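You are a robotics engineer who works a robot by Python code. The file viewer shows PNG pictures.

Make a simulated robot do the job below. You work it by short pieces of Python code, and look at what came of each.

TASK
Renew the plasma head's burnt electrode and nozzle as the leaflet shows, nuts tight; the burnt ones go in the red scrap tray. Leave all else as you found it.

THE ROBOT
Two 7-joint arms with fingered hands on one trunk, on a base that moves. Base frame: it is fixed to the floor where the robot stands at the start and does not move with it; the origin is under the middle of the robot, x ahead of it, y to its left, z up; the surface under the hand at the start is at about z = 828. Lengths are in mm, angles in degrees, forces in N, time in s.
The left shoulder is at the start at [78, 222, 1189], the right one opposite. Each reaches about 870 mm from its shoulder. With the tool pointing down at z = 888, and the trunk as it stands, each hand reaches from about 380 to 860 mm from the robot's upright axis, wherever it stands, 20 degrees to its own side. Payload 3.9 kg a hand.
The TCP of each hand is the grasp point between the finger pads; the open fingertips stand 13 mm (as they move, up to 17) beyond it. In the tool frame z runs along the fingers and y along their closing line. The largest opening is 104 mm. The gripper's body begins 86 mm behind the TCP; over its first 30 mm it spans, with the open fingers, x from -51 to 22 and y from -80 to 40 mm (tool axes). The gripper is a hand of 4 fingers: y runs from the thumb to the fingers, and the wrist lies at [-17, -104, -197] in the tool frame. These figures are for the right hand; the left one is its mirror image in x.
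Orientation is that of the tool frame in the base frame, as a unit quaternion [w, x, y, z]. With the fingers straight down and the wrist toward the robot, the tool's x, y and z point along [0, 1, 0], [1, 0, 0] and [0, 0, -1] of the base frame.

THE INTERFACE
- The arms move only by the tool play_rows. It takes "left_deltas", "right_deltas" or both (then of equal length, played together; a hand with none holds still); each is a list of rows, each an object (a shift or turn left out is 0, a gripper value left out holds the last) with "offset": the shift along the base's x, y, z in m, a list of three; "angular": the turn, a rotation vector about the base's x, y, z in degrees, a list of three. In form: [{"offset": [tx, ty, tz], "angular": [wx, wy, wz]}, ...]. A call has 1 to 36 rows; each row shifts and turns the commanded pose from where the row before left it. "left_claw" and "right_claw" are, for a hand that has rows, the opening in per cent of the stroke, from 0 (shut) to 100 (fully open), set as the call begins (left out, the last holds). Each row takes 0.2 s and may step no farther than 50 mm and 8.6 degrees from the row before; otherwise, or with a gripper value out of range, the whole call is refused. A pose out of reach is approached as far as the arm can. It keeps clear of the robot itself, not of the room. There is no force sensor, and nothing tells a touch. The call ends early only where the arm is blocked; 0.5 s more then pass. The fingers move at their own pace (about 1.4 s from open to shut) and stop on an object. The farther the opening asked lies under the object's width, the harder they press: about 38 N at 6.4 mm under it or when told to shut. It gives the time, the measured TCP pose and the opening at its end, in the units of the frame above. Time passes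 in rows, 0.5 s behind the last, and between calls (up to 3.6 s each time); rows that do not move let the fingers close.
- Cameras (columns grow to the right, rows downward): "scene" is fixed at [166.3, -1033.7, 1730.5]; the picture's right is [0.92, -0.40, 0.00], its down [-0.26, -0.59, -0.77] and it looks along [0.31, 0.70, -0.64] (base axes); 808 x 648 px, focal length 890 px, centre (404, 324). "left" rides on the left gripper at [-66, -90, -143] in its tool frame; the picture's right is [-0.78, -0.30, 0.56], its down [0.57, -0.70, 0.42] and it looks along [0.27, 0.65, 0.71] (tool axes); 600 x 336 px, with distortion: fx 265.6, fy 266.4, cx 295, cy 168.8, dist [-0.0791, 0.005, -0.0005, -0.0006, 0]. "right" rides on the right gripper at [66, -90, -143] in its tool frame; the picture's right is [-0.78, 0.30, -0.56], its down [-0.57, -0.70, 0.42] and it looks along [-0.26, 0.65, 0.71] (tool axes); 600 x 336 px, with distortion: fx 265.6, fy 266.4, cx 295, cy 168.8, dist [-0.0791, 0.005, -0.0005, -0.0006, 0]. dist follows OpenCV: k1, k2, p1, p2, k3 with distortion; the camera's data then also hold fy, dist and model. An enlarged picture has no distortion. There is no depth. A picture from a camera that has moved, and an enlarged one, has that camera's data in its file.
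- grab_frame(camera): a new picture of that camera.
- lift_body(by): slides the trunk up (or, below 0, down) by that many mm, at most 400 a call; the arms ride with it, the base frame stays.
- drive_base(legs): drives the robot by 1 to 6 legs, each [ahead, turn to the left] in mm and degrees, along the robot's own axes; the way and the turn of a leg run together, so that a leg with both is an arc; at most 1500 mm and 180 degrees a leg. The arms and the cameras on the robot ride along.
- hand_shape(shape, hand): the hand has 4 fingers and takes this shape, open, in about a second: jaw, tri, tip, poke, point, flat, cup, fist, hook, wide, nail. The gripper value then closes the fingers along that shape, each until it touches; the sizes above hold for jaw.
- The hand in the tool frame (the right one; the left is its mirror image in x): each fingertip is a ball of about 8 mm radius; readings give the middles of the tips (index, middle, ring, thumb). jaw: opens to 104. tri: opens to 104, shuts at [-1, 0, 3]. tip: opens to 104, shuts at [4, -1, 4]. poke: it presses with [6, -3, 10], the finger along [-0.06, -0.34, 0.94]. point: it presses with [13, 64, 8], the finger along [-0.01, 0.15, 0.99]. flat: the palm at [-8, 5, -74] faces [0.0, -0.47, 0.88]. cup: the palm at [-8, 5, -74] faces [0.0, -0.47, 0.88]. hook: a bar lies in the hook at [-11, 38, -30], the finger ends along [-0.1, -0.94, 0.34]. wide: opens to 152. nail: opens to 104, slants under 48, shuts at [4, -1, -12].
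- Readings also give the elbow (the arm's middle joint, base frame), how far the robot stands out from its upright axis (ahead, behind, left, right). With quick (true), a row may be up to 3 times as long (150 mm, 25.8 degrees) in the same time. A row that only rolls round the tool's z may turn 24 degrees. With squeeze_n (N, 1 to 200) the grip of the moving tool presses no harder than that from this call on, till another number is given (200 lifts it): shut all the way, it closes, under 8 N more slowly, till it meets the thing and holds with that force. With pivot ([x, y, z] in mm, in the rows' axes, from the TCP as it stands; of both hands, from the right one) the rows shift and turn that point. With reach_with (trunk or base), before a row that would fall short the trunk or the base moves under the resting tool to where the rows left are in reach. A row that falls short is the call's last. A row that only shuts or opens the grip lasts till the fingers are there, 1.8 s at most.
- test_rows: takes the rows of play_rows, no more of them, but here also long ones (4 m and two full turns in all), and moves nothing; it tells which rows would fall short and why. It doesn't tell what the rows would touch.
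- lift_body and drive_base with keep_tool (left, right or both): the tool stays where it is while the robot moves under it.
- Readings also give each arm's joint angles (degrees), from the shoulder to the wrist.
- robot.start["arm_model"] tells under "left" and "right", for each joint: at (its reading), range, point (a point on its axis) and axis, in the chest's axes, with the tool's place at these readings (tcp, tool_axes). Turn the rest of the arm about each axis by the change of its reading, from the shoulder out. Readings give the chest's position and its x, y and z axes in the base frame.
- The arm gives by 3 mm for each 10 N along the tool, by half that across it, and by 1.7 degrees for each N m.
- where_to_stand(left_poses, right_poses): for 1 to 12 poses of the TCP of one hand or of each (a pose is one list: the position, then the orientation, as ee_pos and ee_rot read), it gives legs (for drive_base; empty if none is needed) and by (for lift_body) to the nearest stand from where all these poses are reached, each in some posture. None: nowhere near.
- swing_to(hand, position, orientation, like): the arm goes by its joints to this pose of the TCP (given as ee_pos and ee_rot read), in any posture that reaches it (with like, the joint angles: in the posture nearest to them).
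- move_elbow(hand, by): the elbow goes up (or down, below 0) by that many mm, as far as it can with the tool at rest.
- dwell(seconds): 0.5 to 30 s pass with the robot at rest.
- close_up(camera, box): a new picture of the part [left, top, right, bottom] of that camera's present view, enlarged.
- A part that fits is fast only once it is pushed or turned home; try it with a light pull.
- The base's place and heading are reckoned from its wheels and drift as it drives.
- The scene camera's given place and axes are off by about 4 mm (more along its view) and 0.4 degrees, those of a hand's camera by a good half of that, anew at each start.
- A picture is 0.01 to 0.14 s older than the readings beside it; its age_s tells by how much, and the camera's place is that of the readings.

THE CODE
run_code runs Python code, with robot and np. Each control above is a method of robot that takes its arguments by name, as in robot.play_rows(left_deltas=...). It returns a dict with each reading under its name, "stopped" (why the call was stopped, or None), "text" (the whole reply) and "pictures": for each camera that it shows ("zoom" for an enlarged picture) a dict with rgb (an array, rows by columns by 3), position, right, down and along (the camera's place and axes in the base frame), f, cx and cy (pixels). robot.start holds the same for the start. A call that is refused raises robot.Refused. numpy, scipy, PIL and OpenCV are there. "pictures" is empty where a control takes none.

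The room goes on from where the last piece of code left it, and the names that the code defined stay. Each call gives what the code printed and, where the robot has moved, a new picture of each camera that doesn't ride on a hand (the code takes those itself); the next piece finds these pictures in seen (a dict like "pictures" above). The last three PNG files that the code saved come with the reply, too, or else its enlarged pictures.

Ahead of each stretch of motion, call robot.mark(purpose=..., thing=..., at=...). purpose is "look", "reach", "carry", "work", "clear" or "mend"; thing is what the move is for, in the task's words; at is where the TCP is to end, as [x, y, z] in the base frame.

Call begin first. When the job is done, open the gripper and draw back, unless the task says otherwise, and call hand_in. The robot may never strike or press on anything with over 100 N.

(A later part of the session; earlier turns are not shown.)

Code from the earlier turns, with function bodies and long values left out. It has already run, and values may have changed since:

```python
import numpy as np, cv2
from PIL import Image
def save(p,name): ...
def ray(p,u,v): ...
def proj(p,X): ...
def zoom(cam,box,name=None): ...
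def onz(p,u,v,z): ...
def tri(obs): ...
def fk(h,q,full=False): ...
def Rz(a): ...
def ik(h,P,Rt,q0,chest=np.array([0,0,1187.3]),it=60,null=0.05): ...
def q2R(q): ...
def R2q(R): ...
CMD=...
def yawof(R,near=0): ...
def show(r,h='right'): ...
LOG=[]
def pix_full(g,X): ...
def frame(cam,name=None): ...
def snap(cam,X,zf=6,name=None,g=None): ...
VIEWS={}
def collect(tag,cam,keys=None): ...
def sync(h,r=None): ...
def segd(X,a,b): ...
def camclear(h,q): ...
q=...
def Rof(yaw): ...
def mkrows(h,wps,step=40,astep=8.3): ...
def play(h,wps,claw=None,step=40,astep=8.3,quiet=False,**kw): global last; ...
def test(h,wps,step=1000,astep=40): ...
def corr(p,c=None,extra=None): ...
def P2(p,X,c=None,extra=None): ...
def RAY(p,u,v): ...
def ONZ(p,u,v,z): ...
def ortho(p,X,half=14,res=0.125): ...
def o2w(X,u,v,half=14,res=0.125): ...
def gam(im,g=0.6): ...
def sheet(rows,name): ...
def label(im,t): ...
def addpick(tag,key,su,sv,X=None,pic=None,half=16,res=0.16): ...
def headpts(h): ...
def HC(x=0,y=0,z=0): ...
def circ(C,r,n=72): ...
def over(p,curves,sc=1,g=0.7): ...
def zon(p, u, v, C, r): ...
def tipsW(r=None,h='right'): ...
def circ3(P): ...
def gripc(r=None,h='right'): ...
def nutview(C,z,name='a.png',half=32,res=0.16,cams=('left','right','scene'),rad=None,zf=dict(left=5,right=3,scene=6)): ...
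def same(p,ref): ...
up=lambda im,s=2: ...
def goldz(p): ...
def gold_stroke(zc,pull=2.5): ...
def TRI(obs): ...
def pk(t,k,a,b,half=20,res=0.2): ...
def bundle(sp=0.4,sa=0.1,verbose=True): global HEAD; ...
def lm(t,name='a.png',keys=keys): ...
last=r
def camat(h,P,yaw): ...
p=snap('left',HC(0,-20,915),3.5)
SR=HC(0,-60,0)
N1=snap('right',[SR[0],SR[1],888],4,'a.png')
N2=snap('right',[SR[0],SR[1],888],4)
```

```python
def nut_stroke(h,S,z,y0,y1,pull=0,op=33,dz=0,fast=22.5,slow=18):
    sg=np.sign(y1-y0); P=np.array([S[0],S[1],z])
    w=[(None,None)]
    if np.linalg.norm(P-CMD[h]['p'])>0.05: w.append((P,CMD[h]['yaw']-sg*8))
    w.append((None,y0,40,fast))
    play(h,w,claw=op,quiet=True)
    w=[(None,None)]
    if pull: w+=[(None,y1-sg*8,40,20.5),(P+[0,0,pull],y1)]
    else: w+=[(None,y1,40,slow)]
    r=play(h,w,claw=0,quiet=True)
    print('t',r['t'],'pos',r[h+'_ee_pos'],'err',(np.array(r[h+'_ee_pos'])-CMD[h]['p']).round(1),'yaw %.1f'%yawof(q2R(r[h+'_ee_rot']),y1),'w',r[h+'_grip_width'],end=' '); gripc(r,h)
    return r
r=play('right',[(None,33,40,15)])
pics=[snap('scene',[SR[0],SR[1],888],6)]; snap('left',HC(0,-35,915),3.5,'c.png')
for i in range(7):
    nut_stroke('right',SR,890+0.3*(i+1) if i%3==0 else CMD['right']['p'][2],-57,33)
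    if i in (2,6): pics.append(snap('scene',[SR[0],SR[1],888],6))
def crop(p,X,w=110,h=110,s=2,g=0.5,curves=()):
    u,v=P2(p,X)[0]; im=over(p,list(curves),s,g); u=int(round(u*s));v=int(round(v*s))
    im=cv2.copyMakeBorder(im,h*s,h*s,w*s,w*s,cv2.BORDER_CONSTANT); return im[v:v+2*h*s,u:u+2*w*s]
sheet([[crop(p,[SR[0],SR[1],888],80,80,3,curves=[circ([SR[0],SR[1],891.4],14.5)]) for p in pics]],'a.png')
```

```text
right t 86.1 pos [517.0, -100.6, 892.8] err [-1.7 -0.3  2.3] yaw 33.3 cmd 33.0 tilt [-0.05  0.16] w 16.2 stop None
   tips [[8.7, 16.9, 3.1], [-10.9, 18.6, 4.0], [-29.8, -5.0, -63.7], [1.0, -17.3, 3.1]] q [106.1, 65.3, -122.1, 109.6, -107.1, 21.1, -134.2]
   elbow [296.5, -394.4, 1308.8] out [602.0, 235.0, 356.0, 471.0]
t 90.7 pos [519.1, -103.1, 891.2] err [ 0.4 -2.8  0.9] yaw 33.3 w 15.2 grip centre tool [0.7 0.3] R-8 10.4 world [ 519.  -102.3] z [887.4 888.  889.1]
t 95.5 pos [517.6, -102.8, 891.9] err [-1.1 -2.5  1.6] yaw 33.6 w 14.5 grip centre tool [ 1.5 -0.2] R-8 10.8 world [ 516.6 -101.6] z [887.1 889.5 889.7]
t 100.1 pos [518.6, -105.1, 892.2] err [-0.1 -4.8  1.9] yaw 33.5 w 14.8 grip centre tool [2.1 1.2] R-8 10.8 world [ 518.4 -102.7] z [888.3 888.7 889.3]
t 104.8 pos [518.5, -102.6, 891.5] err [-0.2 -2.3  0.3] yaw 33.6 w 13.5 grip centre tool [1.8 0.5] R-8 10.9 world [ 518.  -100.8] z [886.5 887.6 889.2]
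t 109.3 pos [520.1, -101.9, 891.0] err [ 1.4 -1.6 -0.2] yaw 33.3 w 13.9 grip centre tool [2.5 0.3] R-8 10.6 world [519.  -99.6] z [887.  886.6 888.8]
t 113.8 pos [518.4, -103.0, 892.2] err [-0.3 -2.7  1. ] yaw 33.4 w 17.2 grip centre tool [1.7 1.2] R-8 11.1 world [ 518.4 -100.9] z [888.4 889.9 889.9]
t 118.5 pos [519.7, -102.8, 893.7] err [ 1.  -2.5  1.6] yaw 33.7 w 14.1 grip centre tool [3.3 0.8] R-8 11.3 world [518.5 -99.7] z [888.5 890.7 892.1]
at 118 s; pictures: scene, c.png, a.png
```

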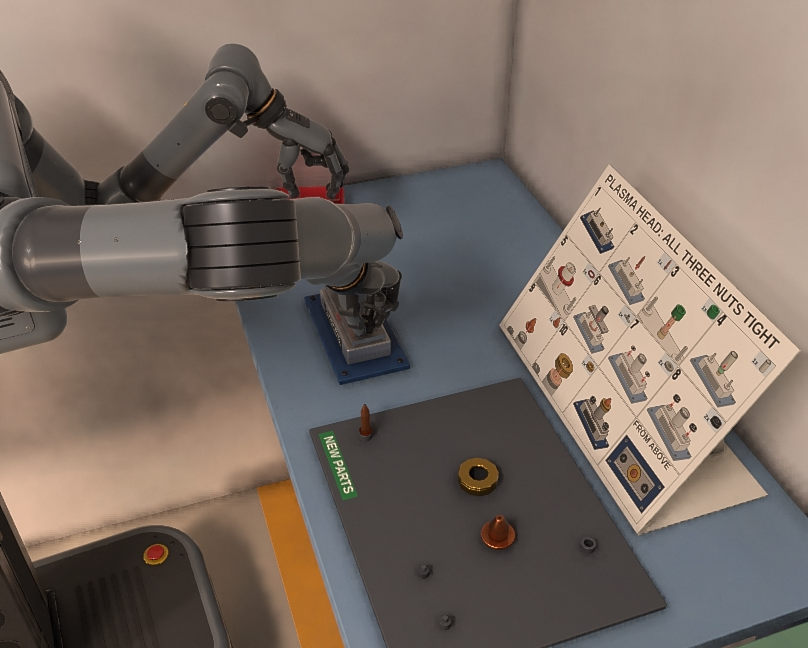

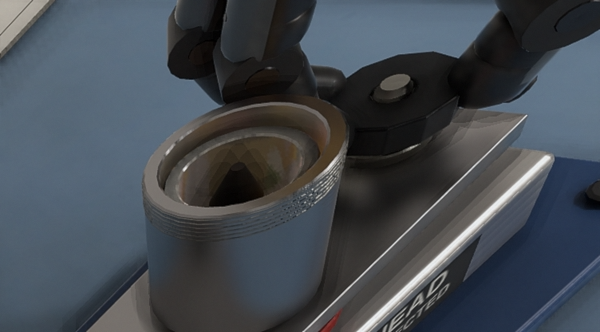

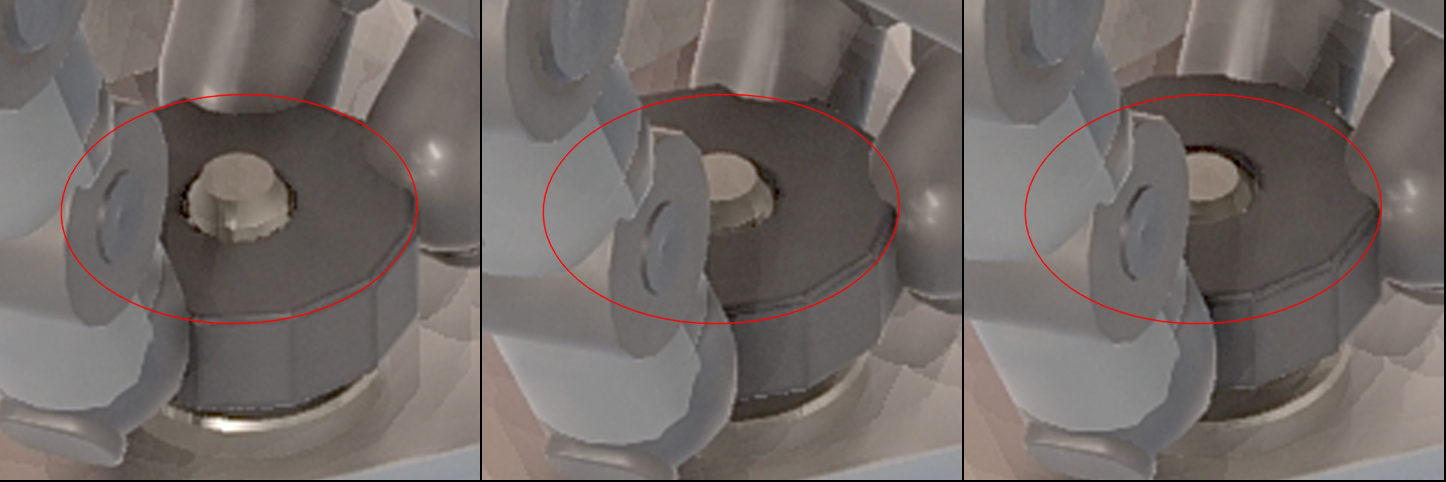

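```python
for l in LOG[-14:]:
    print(l['t'],(np.array(l['right_ee_pos'])-[SR[0],SR[1],890]).round(1),round(yawof(q2R(l['right_ee_rot'])),1),np.degrees(q2R(l['right_ee_rot'])[:2,2]).round(2),l['right_grip_width'],np.array(l['right_fingertips'])[[0,1,3]].tolist(),l['right_joint angles'])
snap('left',HC(0,-35,915),3.5,'c.png'); p=snap('right',[SR[0],SR[1],900],2.5); Image.fromarray(up(gam(p['rgb'],0.5))).save('a.png')
```

```text
88.6 [ 0.5 -1.6  1.4] -56.8 [0.33 0.1 ] 34.6 [[8.5, 25.1, 3.4], [-11.4, 24.6, 4.1], [0.4, -25.6, 3.1]] [97.8, 43.0, -104.1, 97.8, -107.7, 86.4, -46.4]
90.7 [ 0.4 -2.8  1.2] 33.3 [0.21 0.15] 15.2 [[7.7, 17.4, 3.9], [-10.7, 14.8, 3.3], [-2.0, -17.9, 2.0]] [107.9, 64.1, -124.5, 109.2, -107.9, 19.5, -132.3]
93.3 [-0.6 -1.3  1.9] -56.9 [0.11 0.03] 34.9 [[10.4, 25.0, 4.2], [-10.5, 25.0, 3.7], [-0.1, -26.7, 2.9]] [93.6, 44.2, -98.8, 98.1, -110.9, 90.0, -47.8]
95.5 [-1.1 -2.5  1.9] 33.6 [0.47 0.14] 14.5 [[7.4, 17.7, 4.9], [-10.6, 14.2, 2.5], [-1.9, -18.7, 2.1]] [102.9, 67.1, -118.5, 109.7, -107.7, 22.7, -136.4]
97.9 [-1.  -1.   1.4] -56.9 [0.11 0.03] 33.4 [[9.2, 24.5, 4.2], [-11.6, 25.5, 3.9], [0.5, -25.8, 3.6]] [91.4, 44.6, -96.6, 98.7, -112.8, 91.5, -48.0]
100.1 [-0.1 -4.8  2.2] 33.5 [0.16 0.05] 14.8 [[8.1, 19.0, 3.9], [-10.9, 14.7, 3.5], [-0.8, -17.4, 2.9]] [98.9, 68.2, -114.3, 109.6, -108.4, 24.7, -137.9]
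102.6 [-1.3  0.1  2.5] -56.6 [0.11 0.03] 34.0 [[8.5, 24.9, 4.7], [-11.4, 24.7, 3.7], [-0.5, -25.8, 3.4]] [93.0, 44.4, -98.1, 98.5, -111.4, 90.4, -48.0]
104.8 [-0.2 -2.3  1.5] 33.6 [ 0.51 -0.01] 13.5 [[8.0, 18.4, 5.1], [-11.6, 13.9, 4.1], [-2.2, -18.0, 2.2]] [100.4, 67.6, -115.9, 109.6, -108.7, 24.0, -136.9]
107.1 [-1.   0.1  3.2] -56.9 [0.04 0.25] 34.8 [[9.0, 24.4, 4.1], [-10.7, 25.1, 3.7], [-0.5, -26.0, 1.7]] [90.6, 44.9, -95.5, 98.4, -113.3, 92.0, -48.6]
109.3 [ 1.4 -1.6  1. ] 33.3 [0.62 0.19] 13.9 [[8.2, 18.0, 4.2], [-10.1, 14.0, 4.6], [-2.1, -17.7, 2.0]] [97.1, 68.7, -111.9, 109.8, -109.4, 26.0, -137.9]
111.6 [-1.3 -0.2  2.9] -56.6 [-0.03  0.11] 36.1 [[9.0, 24.6, 4.0], [-10.9, 24.8, 3.9], [0.3, -25.9, 3.2]] [90.5, 44.7, -95.3, 98.3, -113.3, 92.2, -48.9]
113.8 [-0.3 -2.7  2.2] 33.4 [0.26 0.25] 17.2 [[9.0, 18.8, 3.9], [-11.0, 15.4, 2.4], [-1.9, -17.6, 2.2]] [97.9, 68.7, -113.0, 109.6, -107.8, 25.3, -139.1]
116.4 [-1.2 -2.   3.7] -56.8 [0.11 0.03] 35.6 [[8.5, 25.0, 4.6], [-11.1, 25.1, 3.5], [-0.5, -26.3, 1.9]] [91.7, 44.5, -97.1, 98.3, -112.5, 91.1, -48.3]
118.5 [ 1.  -2.5  3.7] 33.7 [ 0.46 -0.12] 14.1 [[7.6, 19.6, 5.3], [-11.1, 13.7, 3.1], [-2.1, -17.8, 1.5]] [100.0, 68.3, -115.0, 109.7, -107.6, 24.6, -138.5]
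at 118 s; pictures: c.png, a.png
```

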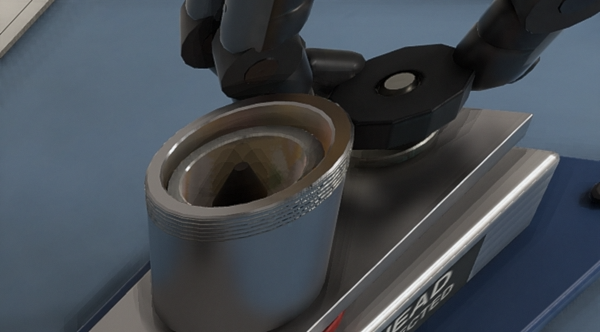

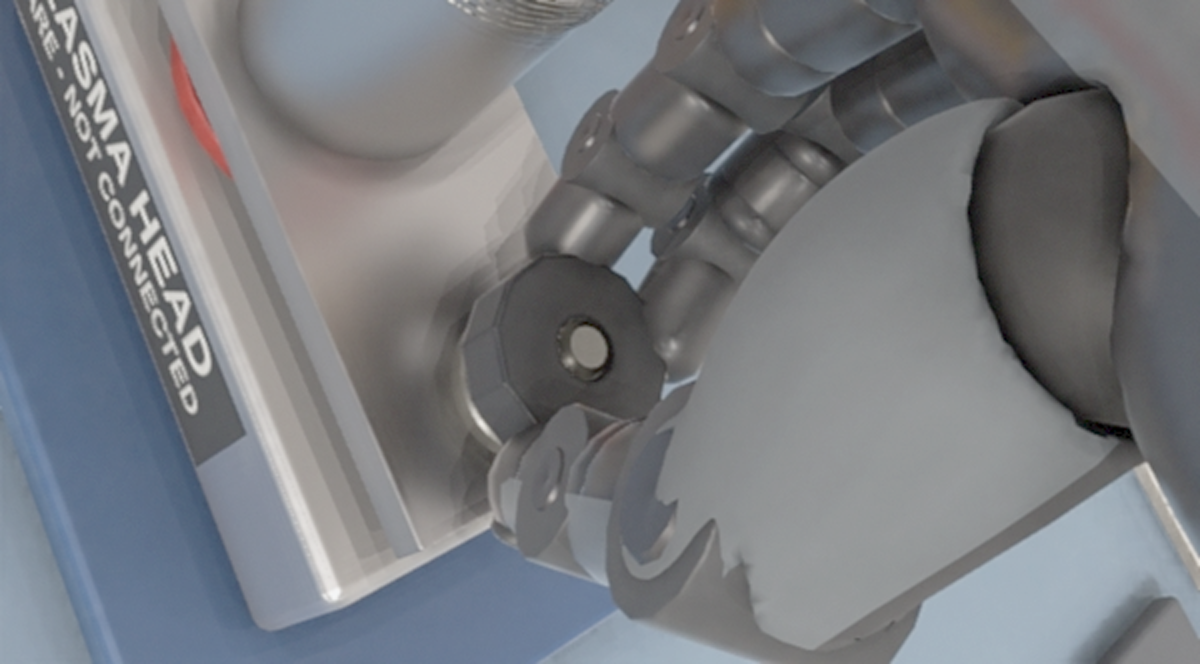

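```python
SRg=SR+[0.7,1.3,0]
def nutpic(S,z=891.4,cam='scene'): 
    p=snap(cam,[S[0],S[1],890],6); return crop(p,[S[0],S[1],890],80,80,3,curves=[circ([S[0],S[1],z],14.5)])
ims=[]
nut_stroke('right',SRg,892,-57,33)
nut_stroke('right',SRg,892,-57,33); ims.append(nutpic(SR))
nut_stroke('right',SRg,892,-57,33,pull=3); ims.append(nutpic(SR))
sheet([ims],'a.png')
```

```text
t 123.3 pos [517.9, -100.6, 893.8] err [-1.5 -1.6  1.8] yaw 33.5 w 17.9 grip centre tool [-0.3  0.6] R-8 11.1 world [ 518.6 -100.5] z [889.8 890.7 891.9]
t 127.9 pos [518.3, -103.0, 892.6] err [-1.1 -4.   0.6] yaw 33.4 w 17.3 grip centre tool [1.4 0.4] R-8 11.3 world [ 517.8 -101.6] z [888.5 889.6 890.4]
t 132.6 pos [518.5, -101.2, 893.6] err [-0.9 -2.2 -1.4] yaw 33.4 w 15.5 grip centre tool [-1.4 -0.1] R-8 10.9 world [ 519.2 -102.4] z [890.1 890.9 891.1]
at 133 s; pictures: scene, a.png
```

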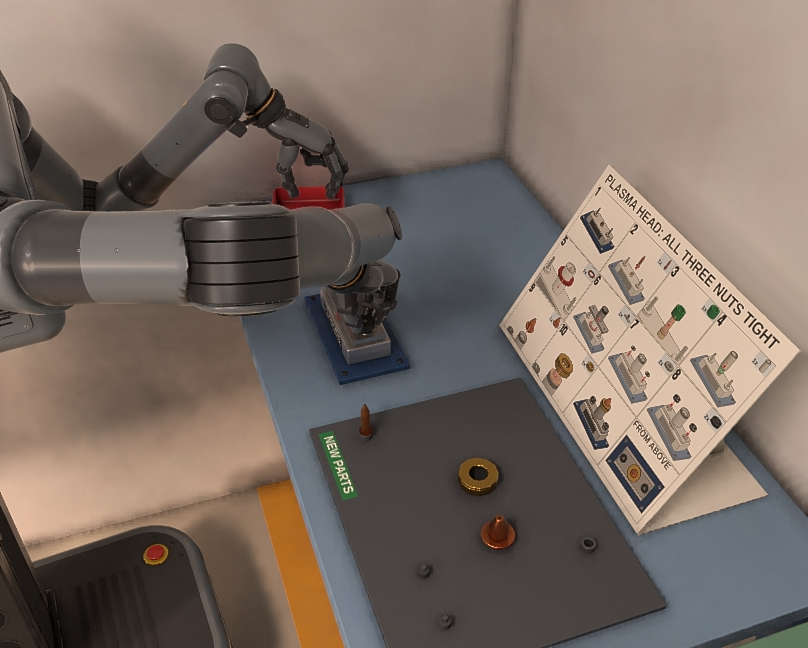

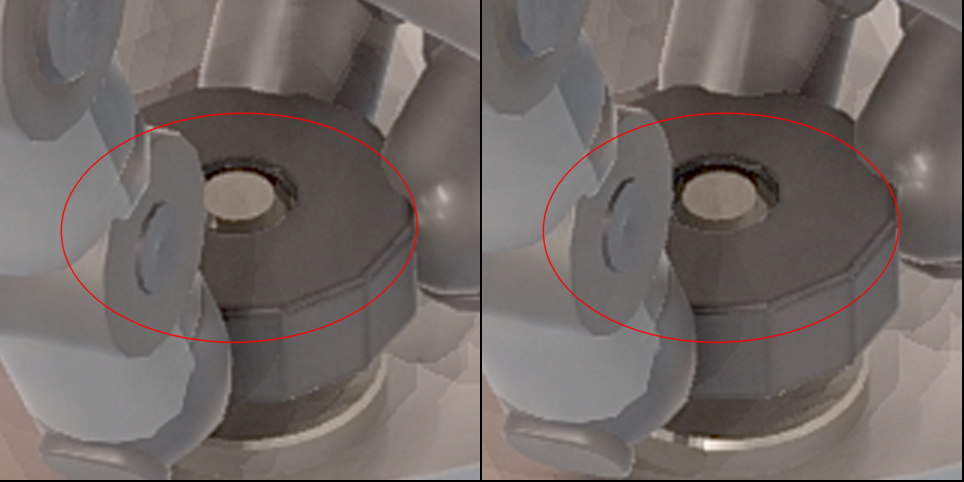

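```python
def prof(p,S,a1=5,a2=40,r=14.1):
    o=corr(p)[0]; a0=np.arctan2(o[1]-S[1],o[0]-S[0]); zs=np.arange(876,906,0.1); out=[]
    for da in np.radians(np.arange(a1,a2,1.)):
        W=np.c_[np.full(len(zs),S[0]+r*np.cos(a0+da)),np.full(len(zs),S[1]+r*np.sin(a0+da)),zs]
        uv=(P2(p,W)-0.5).astype(np.float32); out.append(cv2.remap(p['rgb'],uv[:,0:1],uv[:,1:2],cv2.INTER_LINEAR)[:,0].astype(float))
    return zs,np.mean(out,0)
def nutbottom(p,S):
    zs,c=prof(p,S); b=c[:,2]; d=b[10:]-b[:-10]; m=(zs[5:-5]>880)&(zs[5:-5]<893); i=np.argmax(np.where(m,d,-1e9)); return round(zs[5:-5][i],1)
print([nutbottom(p,SR) for p in pics]); zb=nutbottom(snap('scene',[SR[0],SR[1],890],6),SR); print(zb)
nR=11; ims=[]
for i in range(4):
    nut_stroke('right',SRg,892.5+0.3*i,-57,33,pull=3.5); nR+=1
    p=snap('scene',[SR[0],SR[1],890],6); z=nutbottom(p,SR); print(nR,z); ims.append(crop(p,[SR[0],SR[1],890],80,80,2,curves=[circ([SR[0],SR[1],891.4],14.5)]))
    d=z-zb; zb=z
    if abs(d)>0.9: break
sheet([ims],'a.png')
```

```text
[np.float64(881.9), np.float64(882.4), np.float64(880.0)]
880.0
t 137.2 pos [517.1, -100.6, 894.9] err [-2.3 -1.6 -1.1] yaw 33.2 w 14.6 grip centre tool [1.2 0.8] R-8 10.9 world [517.1 -99.2] z [891.5 890.7 893.4]
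12 880.0
t 142.2 pos [516.8, -103.5, 892.1] err [-2.6 -4.5 -4.2] yaw 33.2 w 19.1 grip centre tool [2.5 1.9] R-8 11.3 world [ 517.  -100.4] z [888.  890.  890.3]
13 880.0
t 147.0 pos [515.8, -100.8, 894.1] err [-3.6 -1.8 -2.5] yaw 33.1 w 16.5 grip centre tool [0.5 1.7] R-8 10.7 world [516.9 -99.5] z [890.  890.8 891.9]
14 880.0
t 152.0 pos [519.2, -101.3, 894.5] err [-0.2 -2.3 -2.4] yaw 33.3 w 17.7 grip centre tool [1.8 0.9] R-8 11.0 world [519.  -99.3] z [891.1 891.2 892.9]
15 880.0
at 152 s; pictures: scene, a.png
```

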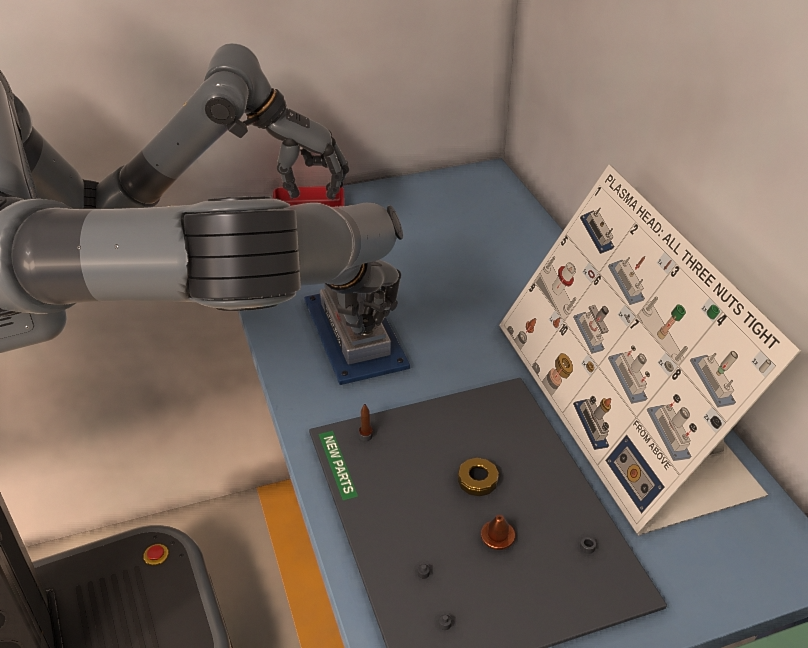

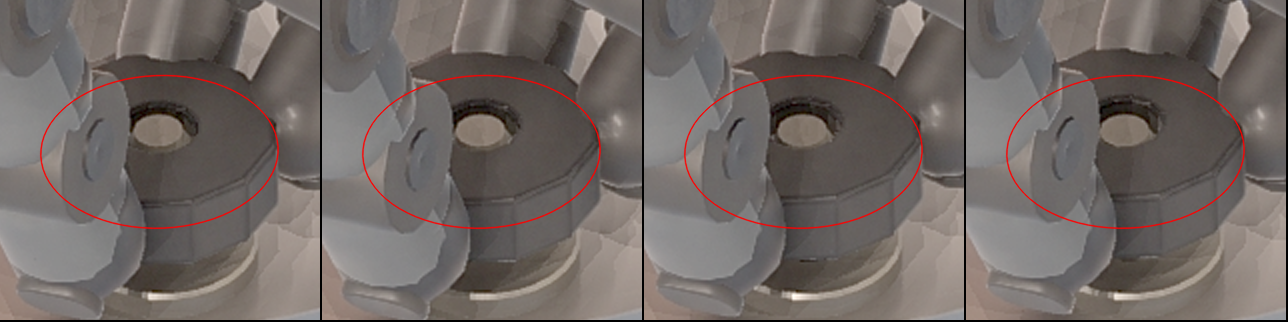

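```python
import matplotlib; matplotlib.use('Agg'); import matplotlib.pyplot as plt
plt.figure(figsize=(11,5))
for q in pics+[p]:
    zs,c=prof(q,SR); plt.plot(zs,c[:,2]/c.sum(1))
plt.grid(); plt.savefig('a.png'); plt.close()
plt.figure(figsize=(11,5))
for q in pics+[p]:
    zs,c=prof(q,SR); plt.plot(zs,c[:,2])
plt.grid(); plt.savefig('b.png'); plt.close()
q=snap('right',[SR[0],SR[1],892],6); Image.fromarray(up(gam(q['rgb'],0.45))).save('c.png')
```

```text
Traceback (most recent call last):
  File "code43", line 2, in <module>
    import matplotlib; matplotlib.use('Agg'); import matplotlib.pyplot as plt
    ^^^^^^^^^^^^^^^^^
ModuleNotFoundError: No module named 'matplotlib'
at 152 s; pictures: none, as the robot has not moved
```

```python
for q in pics+[p]:
    zs,c=prof(q,SR); print(' '.join('%d'%v for v in c[40:230:4,2]))
print(zs[40:230:4].round(1))
q=snap('right',[SR[0],SR[1],892],6); Image.fromarray(up(gam(q['rgb'],0.45))).save('c.png')
```

```text
69 68 34 14 14 30 34 36 37 37 36 37 37 36 36 36 36 36 36 36 36 36 36 37 36 36 36 32 33 35 26 26 27 27 27 27 27 26 26 26 26 26 25 25 25 25 24 24
55 58 33 14 10 11 15 27 27 28 29 28 28 28 28 28 28 28 28 28 28 28 28 28 28 29 29 29 29 25 21 24 18 20 22 22 22 22 21 21 21 21 21 21 20 20 20 20
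67 69 39 17 13 15 14 15 17 18 24 26 29 29 29 29 29 29 29 29 28 29 28 29 29 29 29 29 29 29 28 29 25 23 27 20 19 22 22 22 22 22 22 22 22 21 21 21
84 82 45 32 32 34 35 37 33 27 26 25 25 26 27 33 30 30 33 33 33 33 33 34 33 33 33 33 33 32 33 33 33 33 33 33 33 31 27 28 27 20 24 24 24 24 24 24
[880.  880.4 880.8 881.2 881.6 882.  882.4 882.8 883.2 883.6 884.  884.4
 884.8 885.2 885.6 886.  886.4 886.8 887.2 887.6 888.  888.4 888.8 889.2
 889.6 890.  890.4 890.8 891.2 891.6 892.  892.4 892.8 893.2 893.6 894.
 894.4 894.8 895.2 895.6 896.  896.4 896.8 897.2 897.6 898.  898.4 898.8]
at 152 s; pictures: c.png
```

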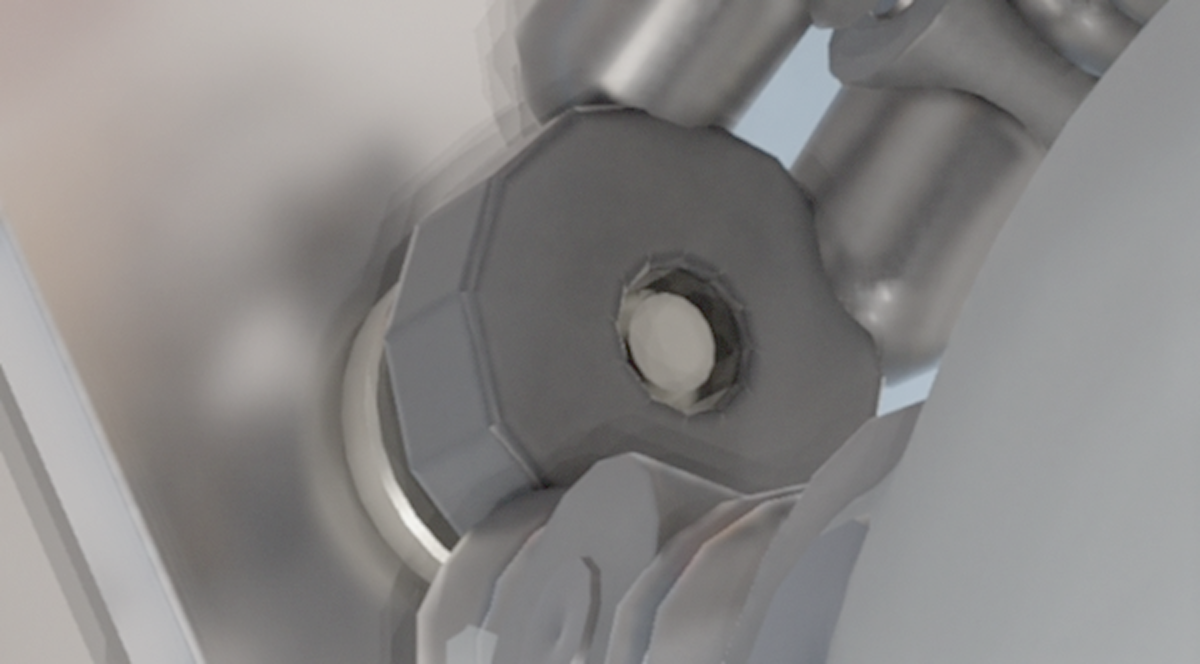

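```python
def prof(p,S,a1=5,a2=40,r=14.1):
    o=corr(p)[0]; a0=np.arctan2(o[1]-S[1],o[0]-S[0]); zs=np.arange(876,915,0.1); out=[]
    for da in np.radians(np.arange(a1,a2,1.)):
        W=np.c_[np.full(len(zs),S[0]+r*np.cos(a0+da)),np.full(len(zs),S[1]+r*np.sin(a0+da)),zs]
        uv=(P2(p,W)-0.5).astype(np.float32); out.append(cv2.remap(p['rgb'],uv[:,0:1],uv[:,1:2],cv2.INTER_LINEAR)[:,0].astype(float))
    return zs,np.mean(out,0)
def nuttop(p,S,zg):
    zs,c=prof(p,S); b=c[:,2]; n=20; k=np.r_[np.ones(n),-np.ones(n)]/n
    d=np.array([b[i-n:i+n]@k if n<=i<len(b)-n else -99 for i in range(len(b))]); d[(zs<zg-2.5)|(zs>zg+5)]=-99
    return round(float(zs[np.argmax(d)]),1)
print([nuttop(q,SR,z) for q,z in zip(pics+[p],[891.5,892.5,893.5,896])])
zt=nuttop(p,SR,896); ims=[]
for i in range(6):
    nut_stroke('right',SRg,zt-2.2,-57,33,pull=3.5); nR+=1
    p=snap('scene',[SR[0],SR[1],890],6); z=nuttop(p,SR,zt); print(nR,z); ims.append(crop(p,[SR[0],SR[1],892],70,70,2,curves=[circ([SR[0],SR[1],z],14.5)]))
    d=z-zt; zt=z
    if abs(d-0.3)>0.8: break
sheet([ims],'a.png')
```

```text
[891.8, 891.6, 892.8, 895.1]
t 156.8 pos [517.0, -102.5, 894.4] err [-2.4 -3.5 -2. ] yaw 33.3 w 15.9 grip centre tool [0.4 1.6] R-8 10.5 world [ 518.1 -101.3] z [890.4 890.2 891.4]
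16 895.5
t 161.8 pos [517.7, -102.1, 896.0] err [-1.7 -3.1 -0.8] yaw 33.1 w 17.1 grip centre tool [0.1 1.1] R-8 10.8 world [ 518.6 -101.4] z [892.4 893.9 894.3]
17 899.2
at 162 s; pictures: scene, a.png
```

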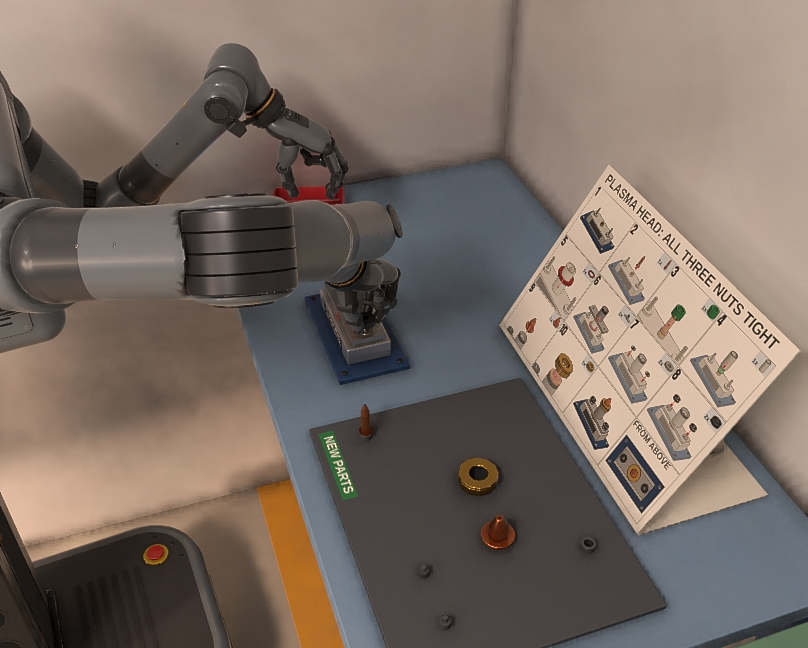

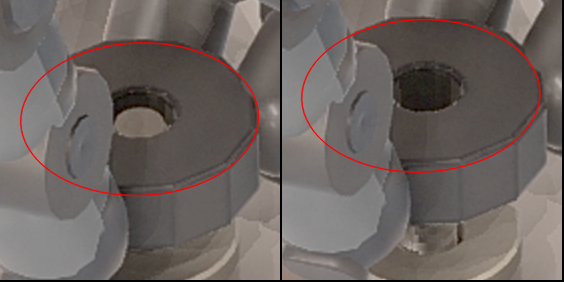

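```python
PED=[ONZ(frame('scene'),424,570,838),ONZ(frame('scene'),446,620,838)]; print(PED)
robot.mark(purpose='carry',thing='right thumb nut',at=[440,-485,846])
r=play('right',[([SRg[0],SRg[1]-1.5,906],None,5),([SRg[0],SRg[1]-6,925],28,19),([505,-200,945],10)])
gripc()
ps=[snap('scene',X,6) for X in PED]; pr=[snap('right',X,6) for X in PED]
g=frame('right','b.png')
sheet([[crop(p,X,70,70,3) for p,X in zip(ps,PED)],[crop(VIEWS['R2']['full'],X,20,20,10) for X in PED]],'a.png')
q=snap('right',last['right_ee_pos'],5); Image.fromarray(up(gam(q['rgb'],0.45))).save('c.png')
```

```text
[array([ 436.38750583, -486.27577141,  838.        ]), array([ 431.58845059, -555.25424157,  838.        ])]
right t 163.7 pos [502.2, -203.2, 941.7] err [-2.8 -3.2 -3.3] yaw 10.4 cmd 10.0 tilt [ 0.09 -0.07] w 17.1 stop None
   tips [[7.6, 18.4, 3.6], [-10.8, 17.4, 4.5], [-29.7, -5.6, -63.5], [-1.3, -17.6, 1.7]] q [103.8, 88.8, -114.3, 121.2, -112.9, 38.7, -124.2]
   elbow [204.6, -464.4, 1304.3] out [602.0, 235.0, 355.0, 545.0]
grip centre tool [-0.7  1.4] R-8 11.0 world [ 503.7 -203.7] z [938.1 937.2 940. ]
at 164 s; pictures: scene, b.png, a.png, c.png
```

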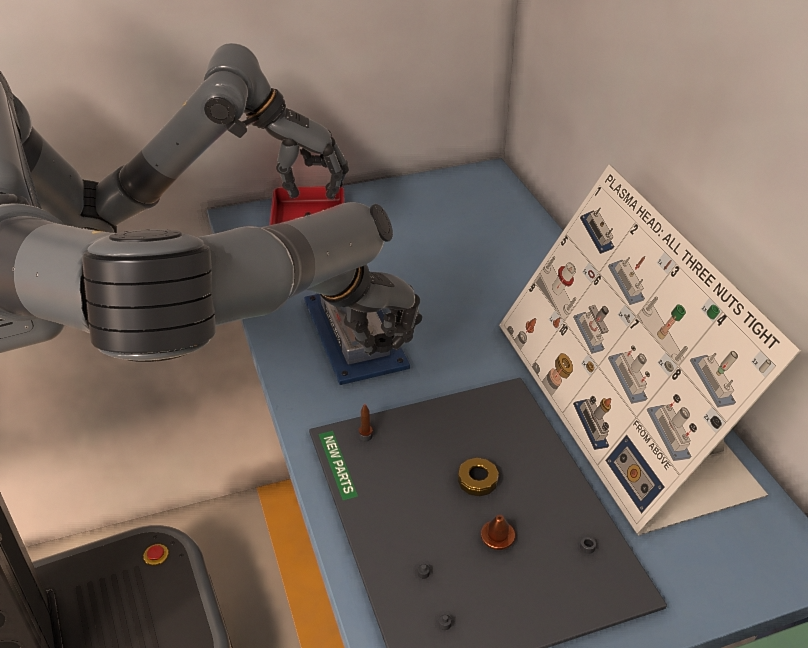

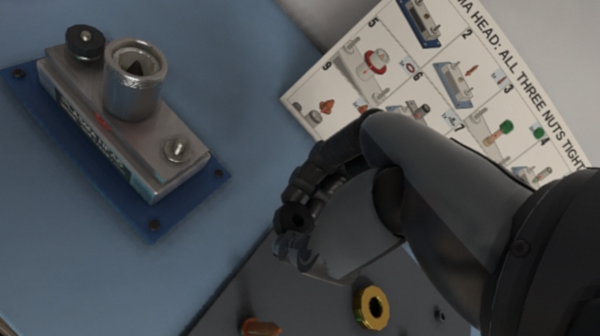

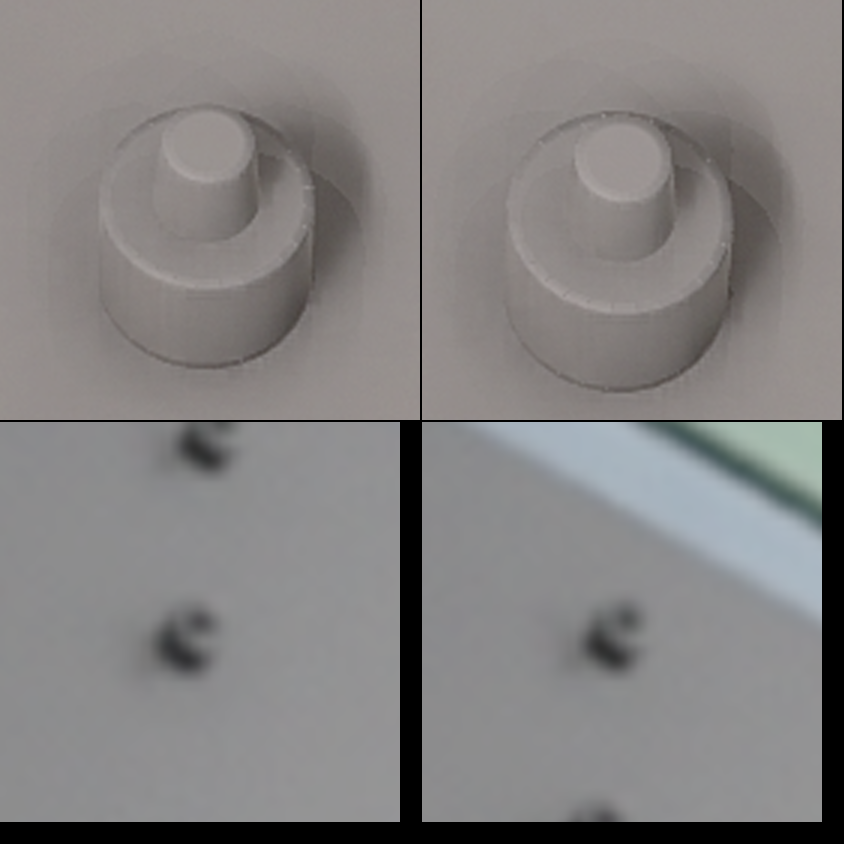

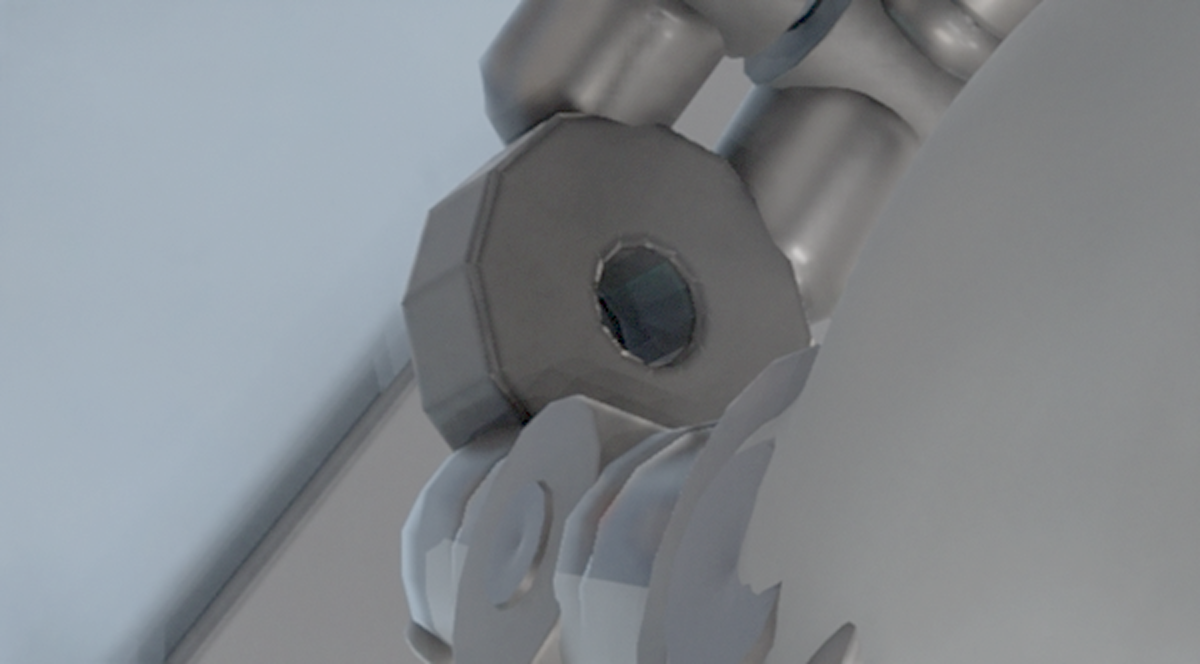

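```python
def cpix(p,X,a,b,w=70,s=3):
    u,v=P2(p,X)[0]; return ((int(round(u*s))-w*s+a+0.5)/s,(int(round(v*s))-w*s+b+0.5)/s)
def zaxis(p,uv,XY):
    o,d=RAY(p,*uv); t=(np.array(XY[:2])-o[:2])@d[:2]/(d[:2]@d[:2]); return o+t*d
PB=[]
for p,X,b,t,pin in [(ps[0],PED[0],(206.5,280),(207,197),(208,144)),(ps[1],PED[1],(619-422,297),(620-422,212),(622-422,161))]:
    B=ONZ(p,*cpix(p,X,*b),828); PB.append(B); print(B.round(1),zaxis(p,cpix(p,X,*t),B).round(1),zaxis(p,cpix(p,X,*pin),B).round(1))
test('right',[([500,-330,925],0),([PB[0][0],PB[0][1],865],0),([PB[0][0],PB[0][1],844],0),([PB[1][0],PB[1][1],844],0)])
r=play('right',[([490,-340,925],3),([PB[0][0]+4,PB[0][1]+12,880],0,35),([PB[0][0],PB[0][1],860],0,10)])
def rest(h='right'):
    g=frame(h); pos,A=np.array(g['position']),np.array([g['right'],g['down'],g['along']]).T
    return g
X=np.array([PB[0][0],PB[0][1],852])
pS=snap('scene',X,6); pR=snap('right',X,5)
sheet([[crop(pS,X,130,130,2),crop(pR,X,150,130,2)]],'a.png')
```

```text
[ 437. -485.  828.] [ 436.9 -484.9  837.3] [ 436.8 -484.9  843.1]
[ 431.2 -555.1  828. ] [ 431.  -554.9  837.6] [ 430.9 -554.9  843.3]
4 right hand would fall short: row 2, 3, 4 (row 2: joint 7 at its end (1 is at the shoulder); short by 57.0 mm and 1.0 degrees; another posture of the arm reaches the last pose; with reach_with the robot looks for a place from which the rows are in reach)
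right fingertips at the last pose, as now bent (base frame): [[448.0, -548.0, 841.0], [447.0, -567.0, 841.0], [425.0, -587.0, 909.0], [412.0, -558.0, 843.0]]
right t 166.5 pos [456.5, -427.9, 895.7] err [19.5 57.1 35.7] yaw 1.0 cmd 0.0 tilt [ 0.08 -0.24] w 17.1 stop None
   tips [[7.6, 18.4, 3.6], [-10.9, 16.6, 2.4], [-30.1, -3.9, -65.3], [-0.2, -17.0, 1.6]] q [89.6, 116.4, -121.5, 110.5, -88.7, 20.7, -171.6]
   elbow [71.1, -500.9, 1276.9] out [602.0, 235.0, 355.0, 574.0]
at 167 s; pictures: scene, a.png
```

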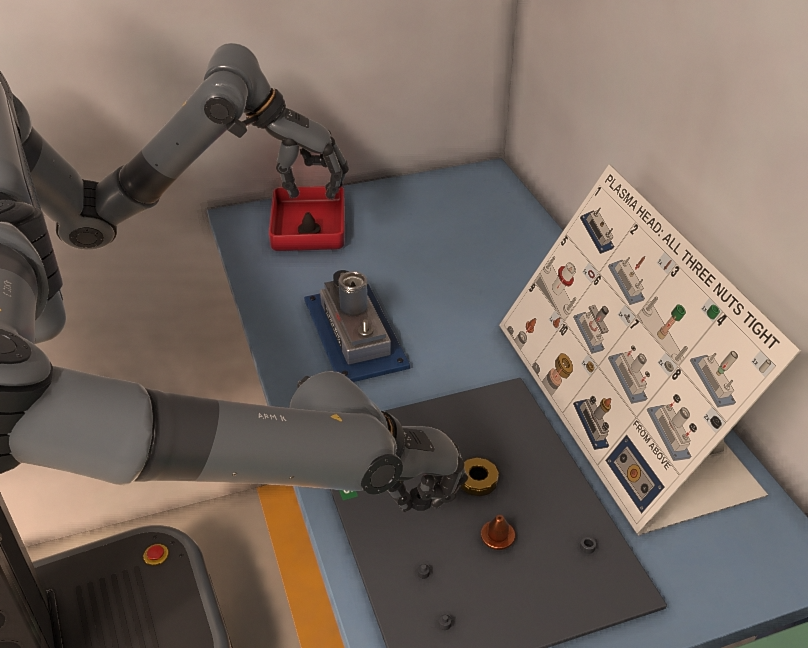

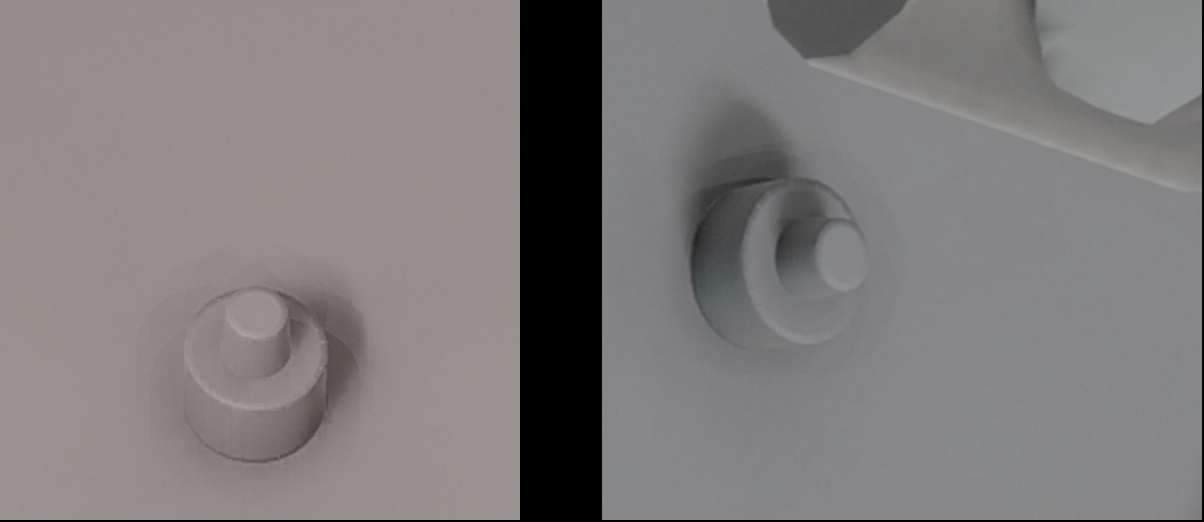

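```python
print(last['text'])
```

```text
t: 166.5
left_ee_pos: [533.5, 161.1, 961.7]
left_ee_rot: [0.001, 0.809, 0.588, 0.003]
left_grip_width: 41.0
left_shape: tri
left_fingertips: [[-9.1, 27.4, 3.7], [10.7, 29.2, 4.0], [29.3, -7.7, -54.4], [0.2, -29.3, 2.2]]
left_joint angles: [17.1, 16.0, -12.9, 125.8, 18.0, -99.0, 11.4]
left_elbow: [190.8, 291.4, 929.1]
right_ee_pos: [456.5, -427.9, 895.7]
right_ee_rot: [0.002, 0.701, 0.713, -0.001]
right_grip_width: 17.1
right_shape: tri
right_fingertips: [[7.6, 18.4, 3.6], [-10.9, 16.6, 2.4], [-30.1, -3.9, -65.3], [-0.2, -17.0, 1.6]]
right_joint angles: [89.6, 116.4, -121.5, 110.5, -88.7, 20.7, -171.6]
right_elbow: [71.1, -500.9, 1276.9]
right hand out of reach, approached as far as the arm can: row 8 (row 8: joint 7 at its end (1 is at the shoulder); short by 17.0 mm and 0.0 degrees)
right joints allow a turn about the tool's z of: [0.0, 0.0]
trunk travel left (down, up): [-639.0, 301.0]
robot x, y, heading: [1.0, -1.9, -0.1]
stands out: [602.0, 235.0, 355.0, 574.0]
chest position: [-0.0, -1.6, 1187.1]
chest axes: [[1.0, 0.0001, 0.0], [-0.0001, 1.0, 0.0002], [0.0, -0.0002, 1.0]]
at 167 s; pictures: none, as the robot has not moved
```

```python
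sync('right')
r=robot.test_rows(right_deltas=[{'offset':[0,0,0]}]); print(r['text']); print(tipsW().round(1))
_play=play
def play(h,wps,claw=None,step=40,astep=8.3,quiet=False,check=True,**kw):
    if check:
        rows,p,y=mkrows(h,wps,step,astep)
        t=robot.test_rows(**{h+'_deltas':rows})
        if 'every row is in reach' not in t['text']:
            print(t['text']); raise RuntimeError('out of reach; nothing moved')
    r=_play(h,wps,claw,step,astep,quiet,**kw)
    if 'out of reach' in r['text']: print(r['text']); raise RuntimeError('fell short')
    return r
test('right',[([PB[0][0],PB[0][1],875],-45),([PB[0][0],PB[0][1],844],-45),([PB[1][0],PB[1][1],844],-45)],step=40,astep=8.3)
for yw in (-35,-50,-70):
    for B in PB:
        q,e,el=ik('right',np.array([B[0],B[1],845]),Rof(yw),last['right_joint angles'],null=0.01); print(yw,q.round(),round(e,1),el.round())
```

```text
every row is in reach
right fingertips at the last pose, as now bent (base frame): [[472.0, -423.0, 890.0], [470.0, -443.0, 891.0], [450.0, -462.0, 959.0], [437.0, -432.0, 892.0]]
[[ 474.8 -420.   892.1]
 [ 473.3 -438.5  893.4]
 [ 453.  -457.8  961.1]
 [ 439.5 -428.4  894.1]]
9 every row is in reach
right fingertips at the last pose, as now bent (base frame): [[447.0, -566.0, 838.0], [432.0, -578.0, 839.0], [404.0, -577.0, 907.0], [416.0, -547.0, 840.0]]
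-35 [  84.  110. -117.  112. -131.   36.  -99.] 0.0 [  98. -499. 1277.]
-35 [  81.  113. -119.  101. -118.   25. -116.] 0.0 [  86. -499. 1276.]
-50 [  85.  107. -117.  112. -132.   48.  -83.] 0.0 [ 119. -498. 1275.]
-50 [  83.  110. -118.  103. -126.   38.  -95.] 0.0 [ 100. -499. 1276.]
-70 [  85.  100. -116.  109. -126.   62.  -67.] 0.0 [ 152. -494. 1272.]
-70 [  84.  104. -118.  101. -124.   53.  -77.] 0.0 [ 129. -498. 1273.]
at 167 s; pictures: scene
```

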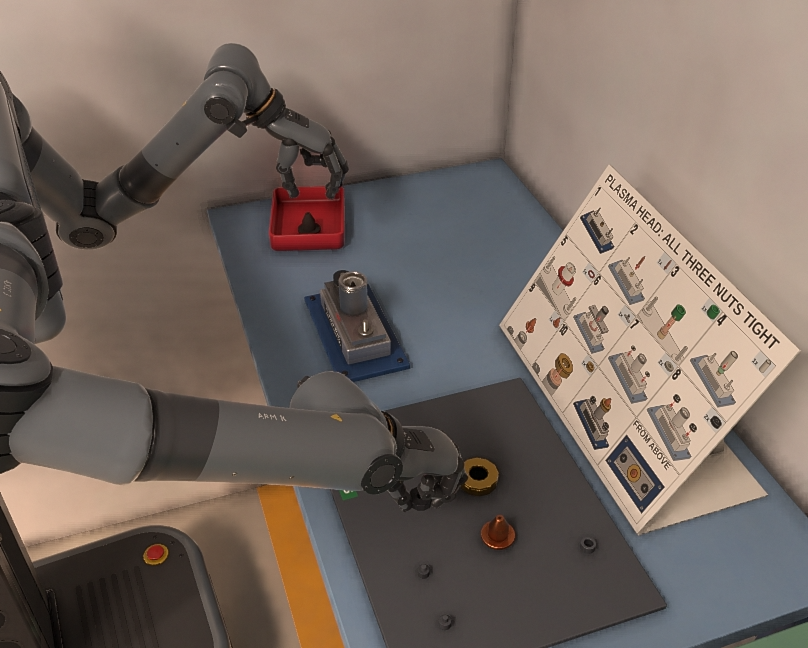

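```python
def cmdpos(h,n=6):
    T=np.array(last[h+'_fingertips']); R=CMD[h]['R']; es=[]
    for i in range(n):
        d=np.ones(3)*(i/n)
        r=robot.test_rows(**{h+'_deltas':[{'offset':list(map(float,d/1000))}]})
        W=np.array(r[h+' fingertips at the last pose, as now bent (base frame)']); es.append((W-T@R.T).mean(0)-d)
    return np.mean(es,0)
cp=cmdpos('right'); print(cp,CMD['right']['p'],'left',cmdpos('left'),CMD['left']['p'])
CMD['right']['p']=cp
r=play('right',[([PB[0][0],PB[0][1],868],-45),([PB[0][0],PB[0][1],858],-45,5)])
print(cmdpos('right'))
X=np.array([PB[0][0],PB[0][1],852])
pS=snap('scene',X,6); pR=snap('right',X,5)
sheet([[crop(pS,X,130,130,2),crop(pR,X,150,130,2)]],'a.png')
```

```text
[ 453.77056079 -431.63881988  893.61787743] [ 456.5 -427.9  895.7] left [533.85388261 160.16138552 965.16666667] [535. 160. 965.]
right t 168.4 pos [437.9, -484.9, 859.6] err [0.9 0.1 1.6] yaw -45.2 cmd -45.0 tilt [ 0.26 -0.02] w 17.1 stop None
   tips [[7.6, 18.4, 3.6], [-10.9, 16.6, 2.4], [-30.1, -3.9, -65.3], [-0.2, -17.0, 1.6]] q [86.8, 110.3, -117.2, 113.7, -130.4, 45.9, -90.6]
   elbow [99.2, -496.4, 1276.7] out [602.0, 235.0, 355.0, 564.0]
[ 437.11381222 -484.8594183   857.825     ]
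at 168 s; pictures: scene, a.png
```

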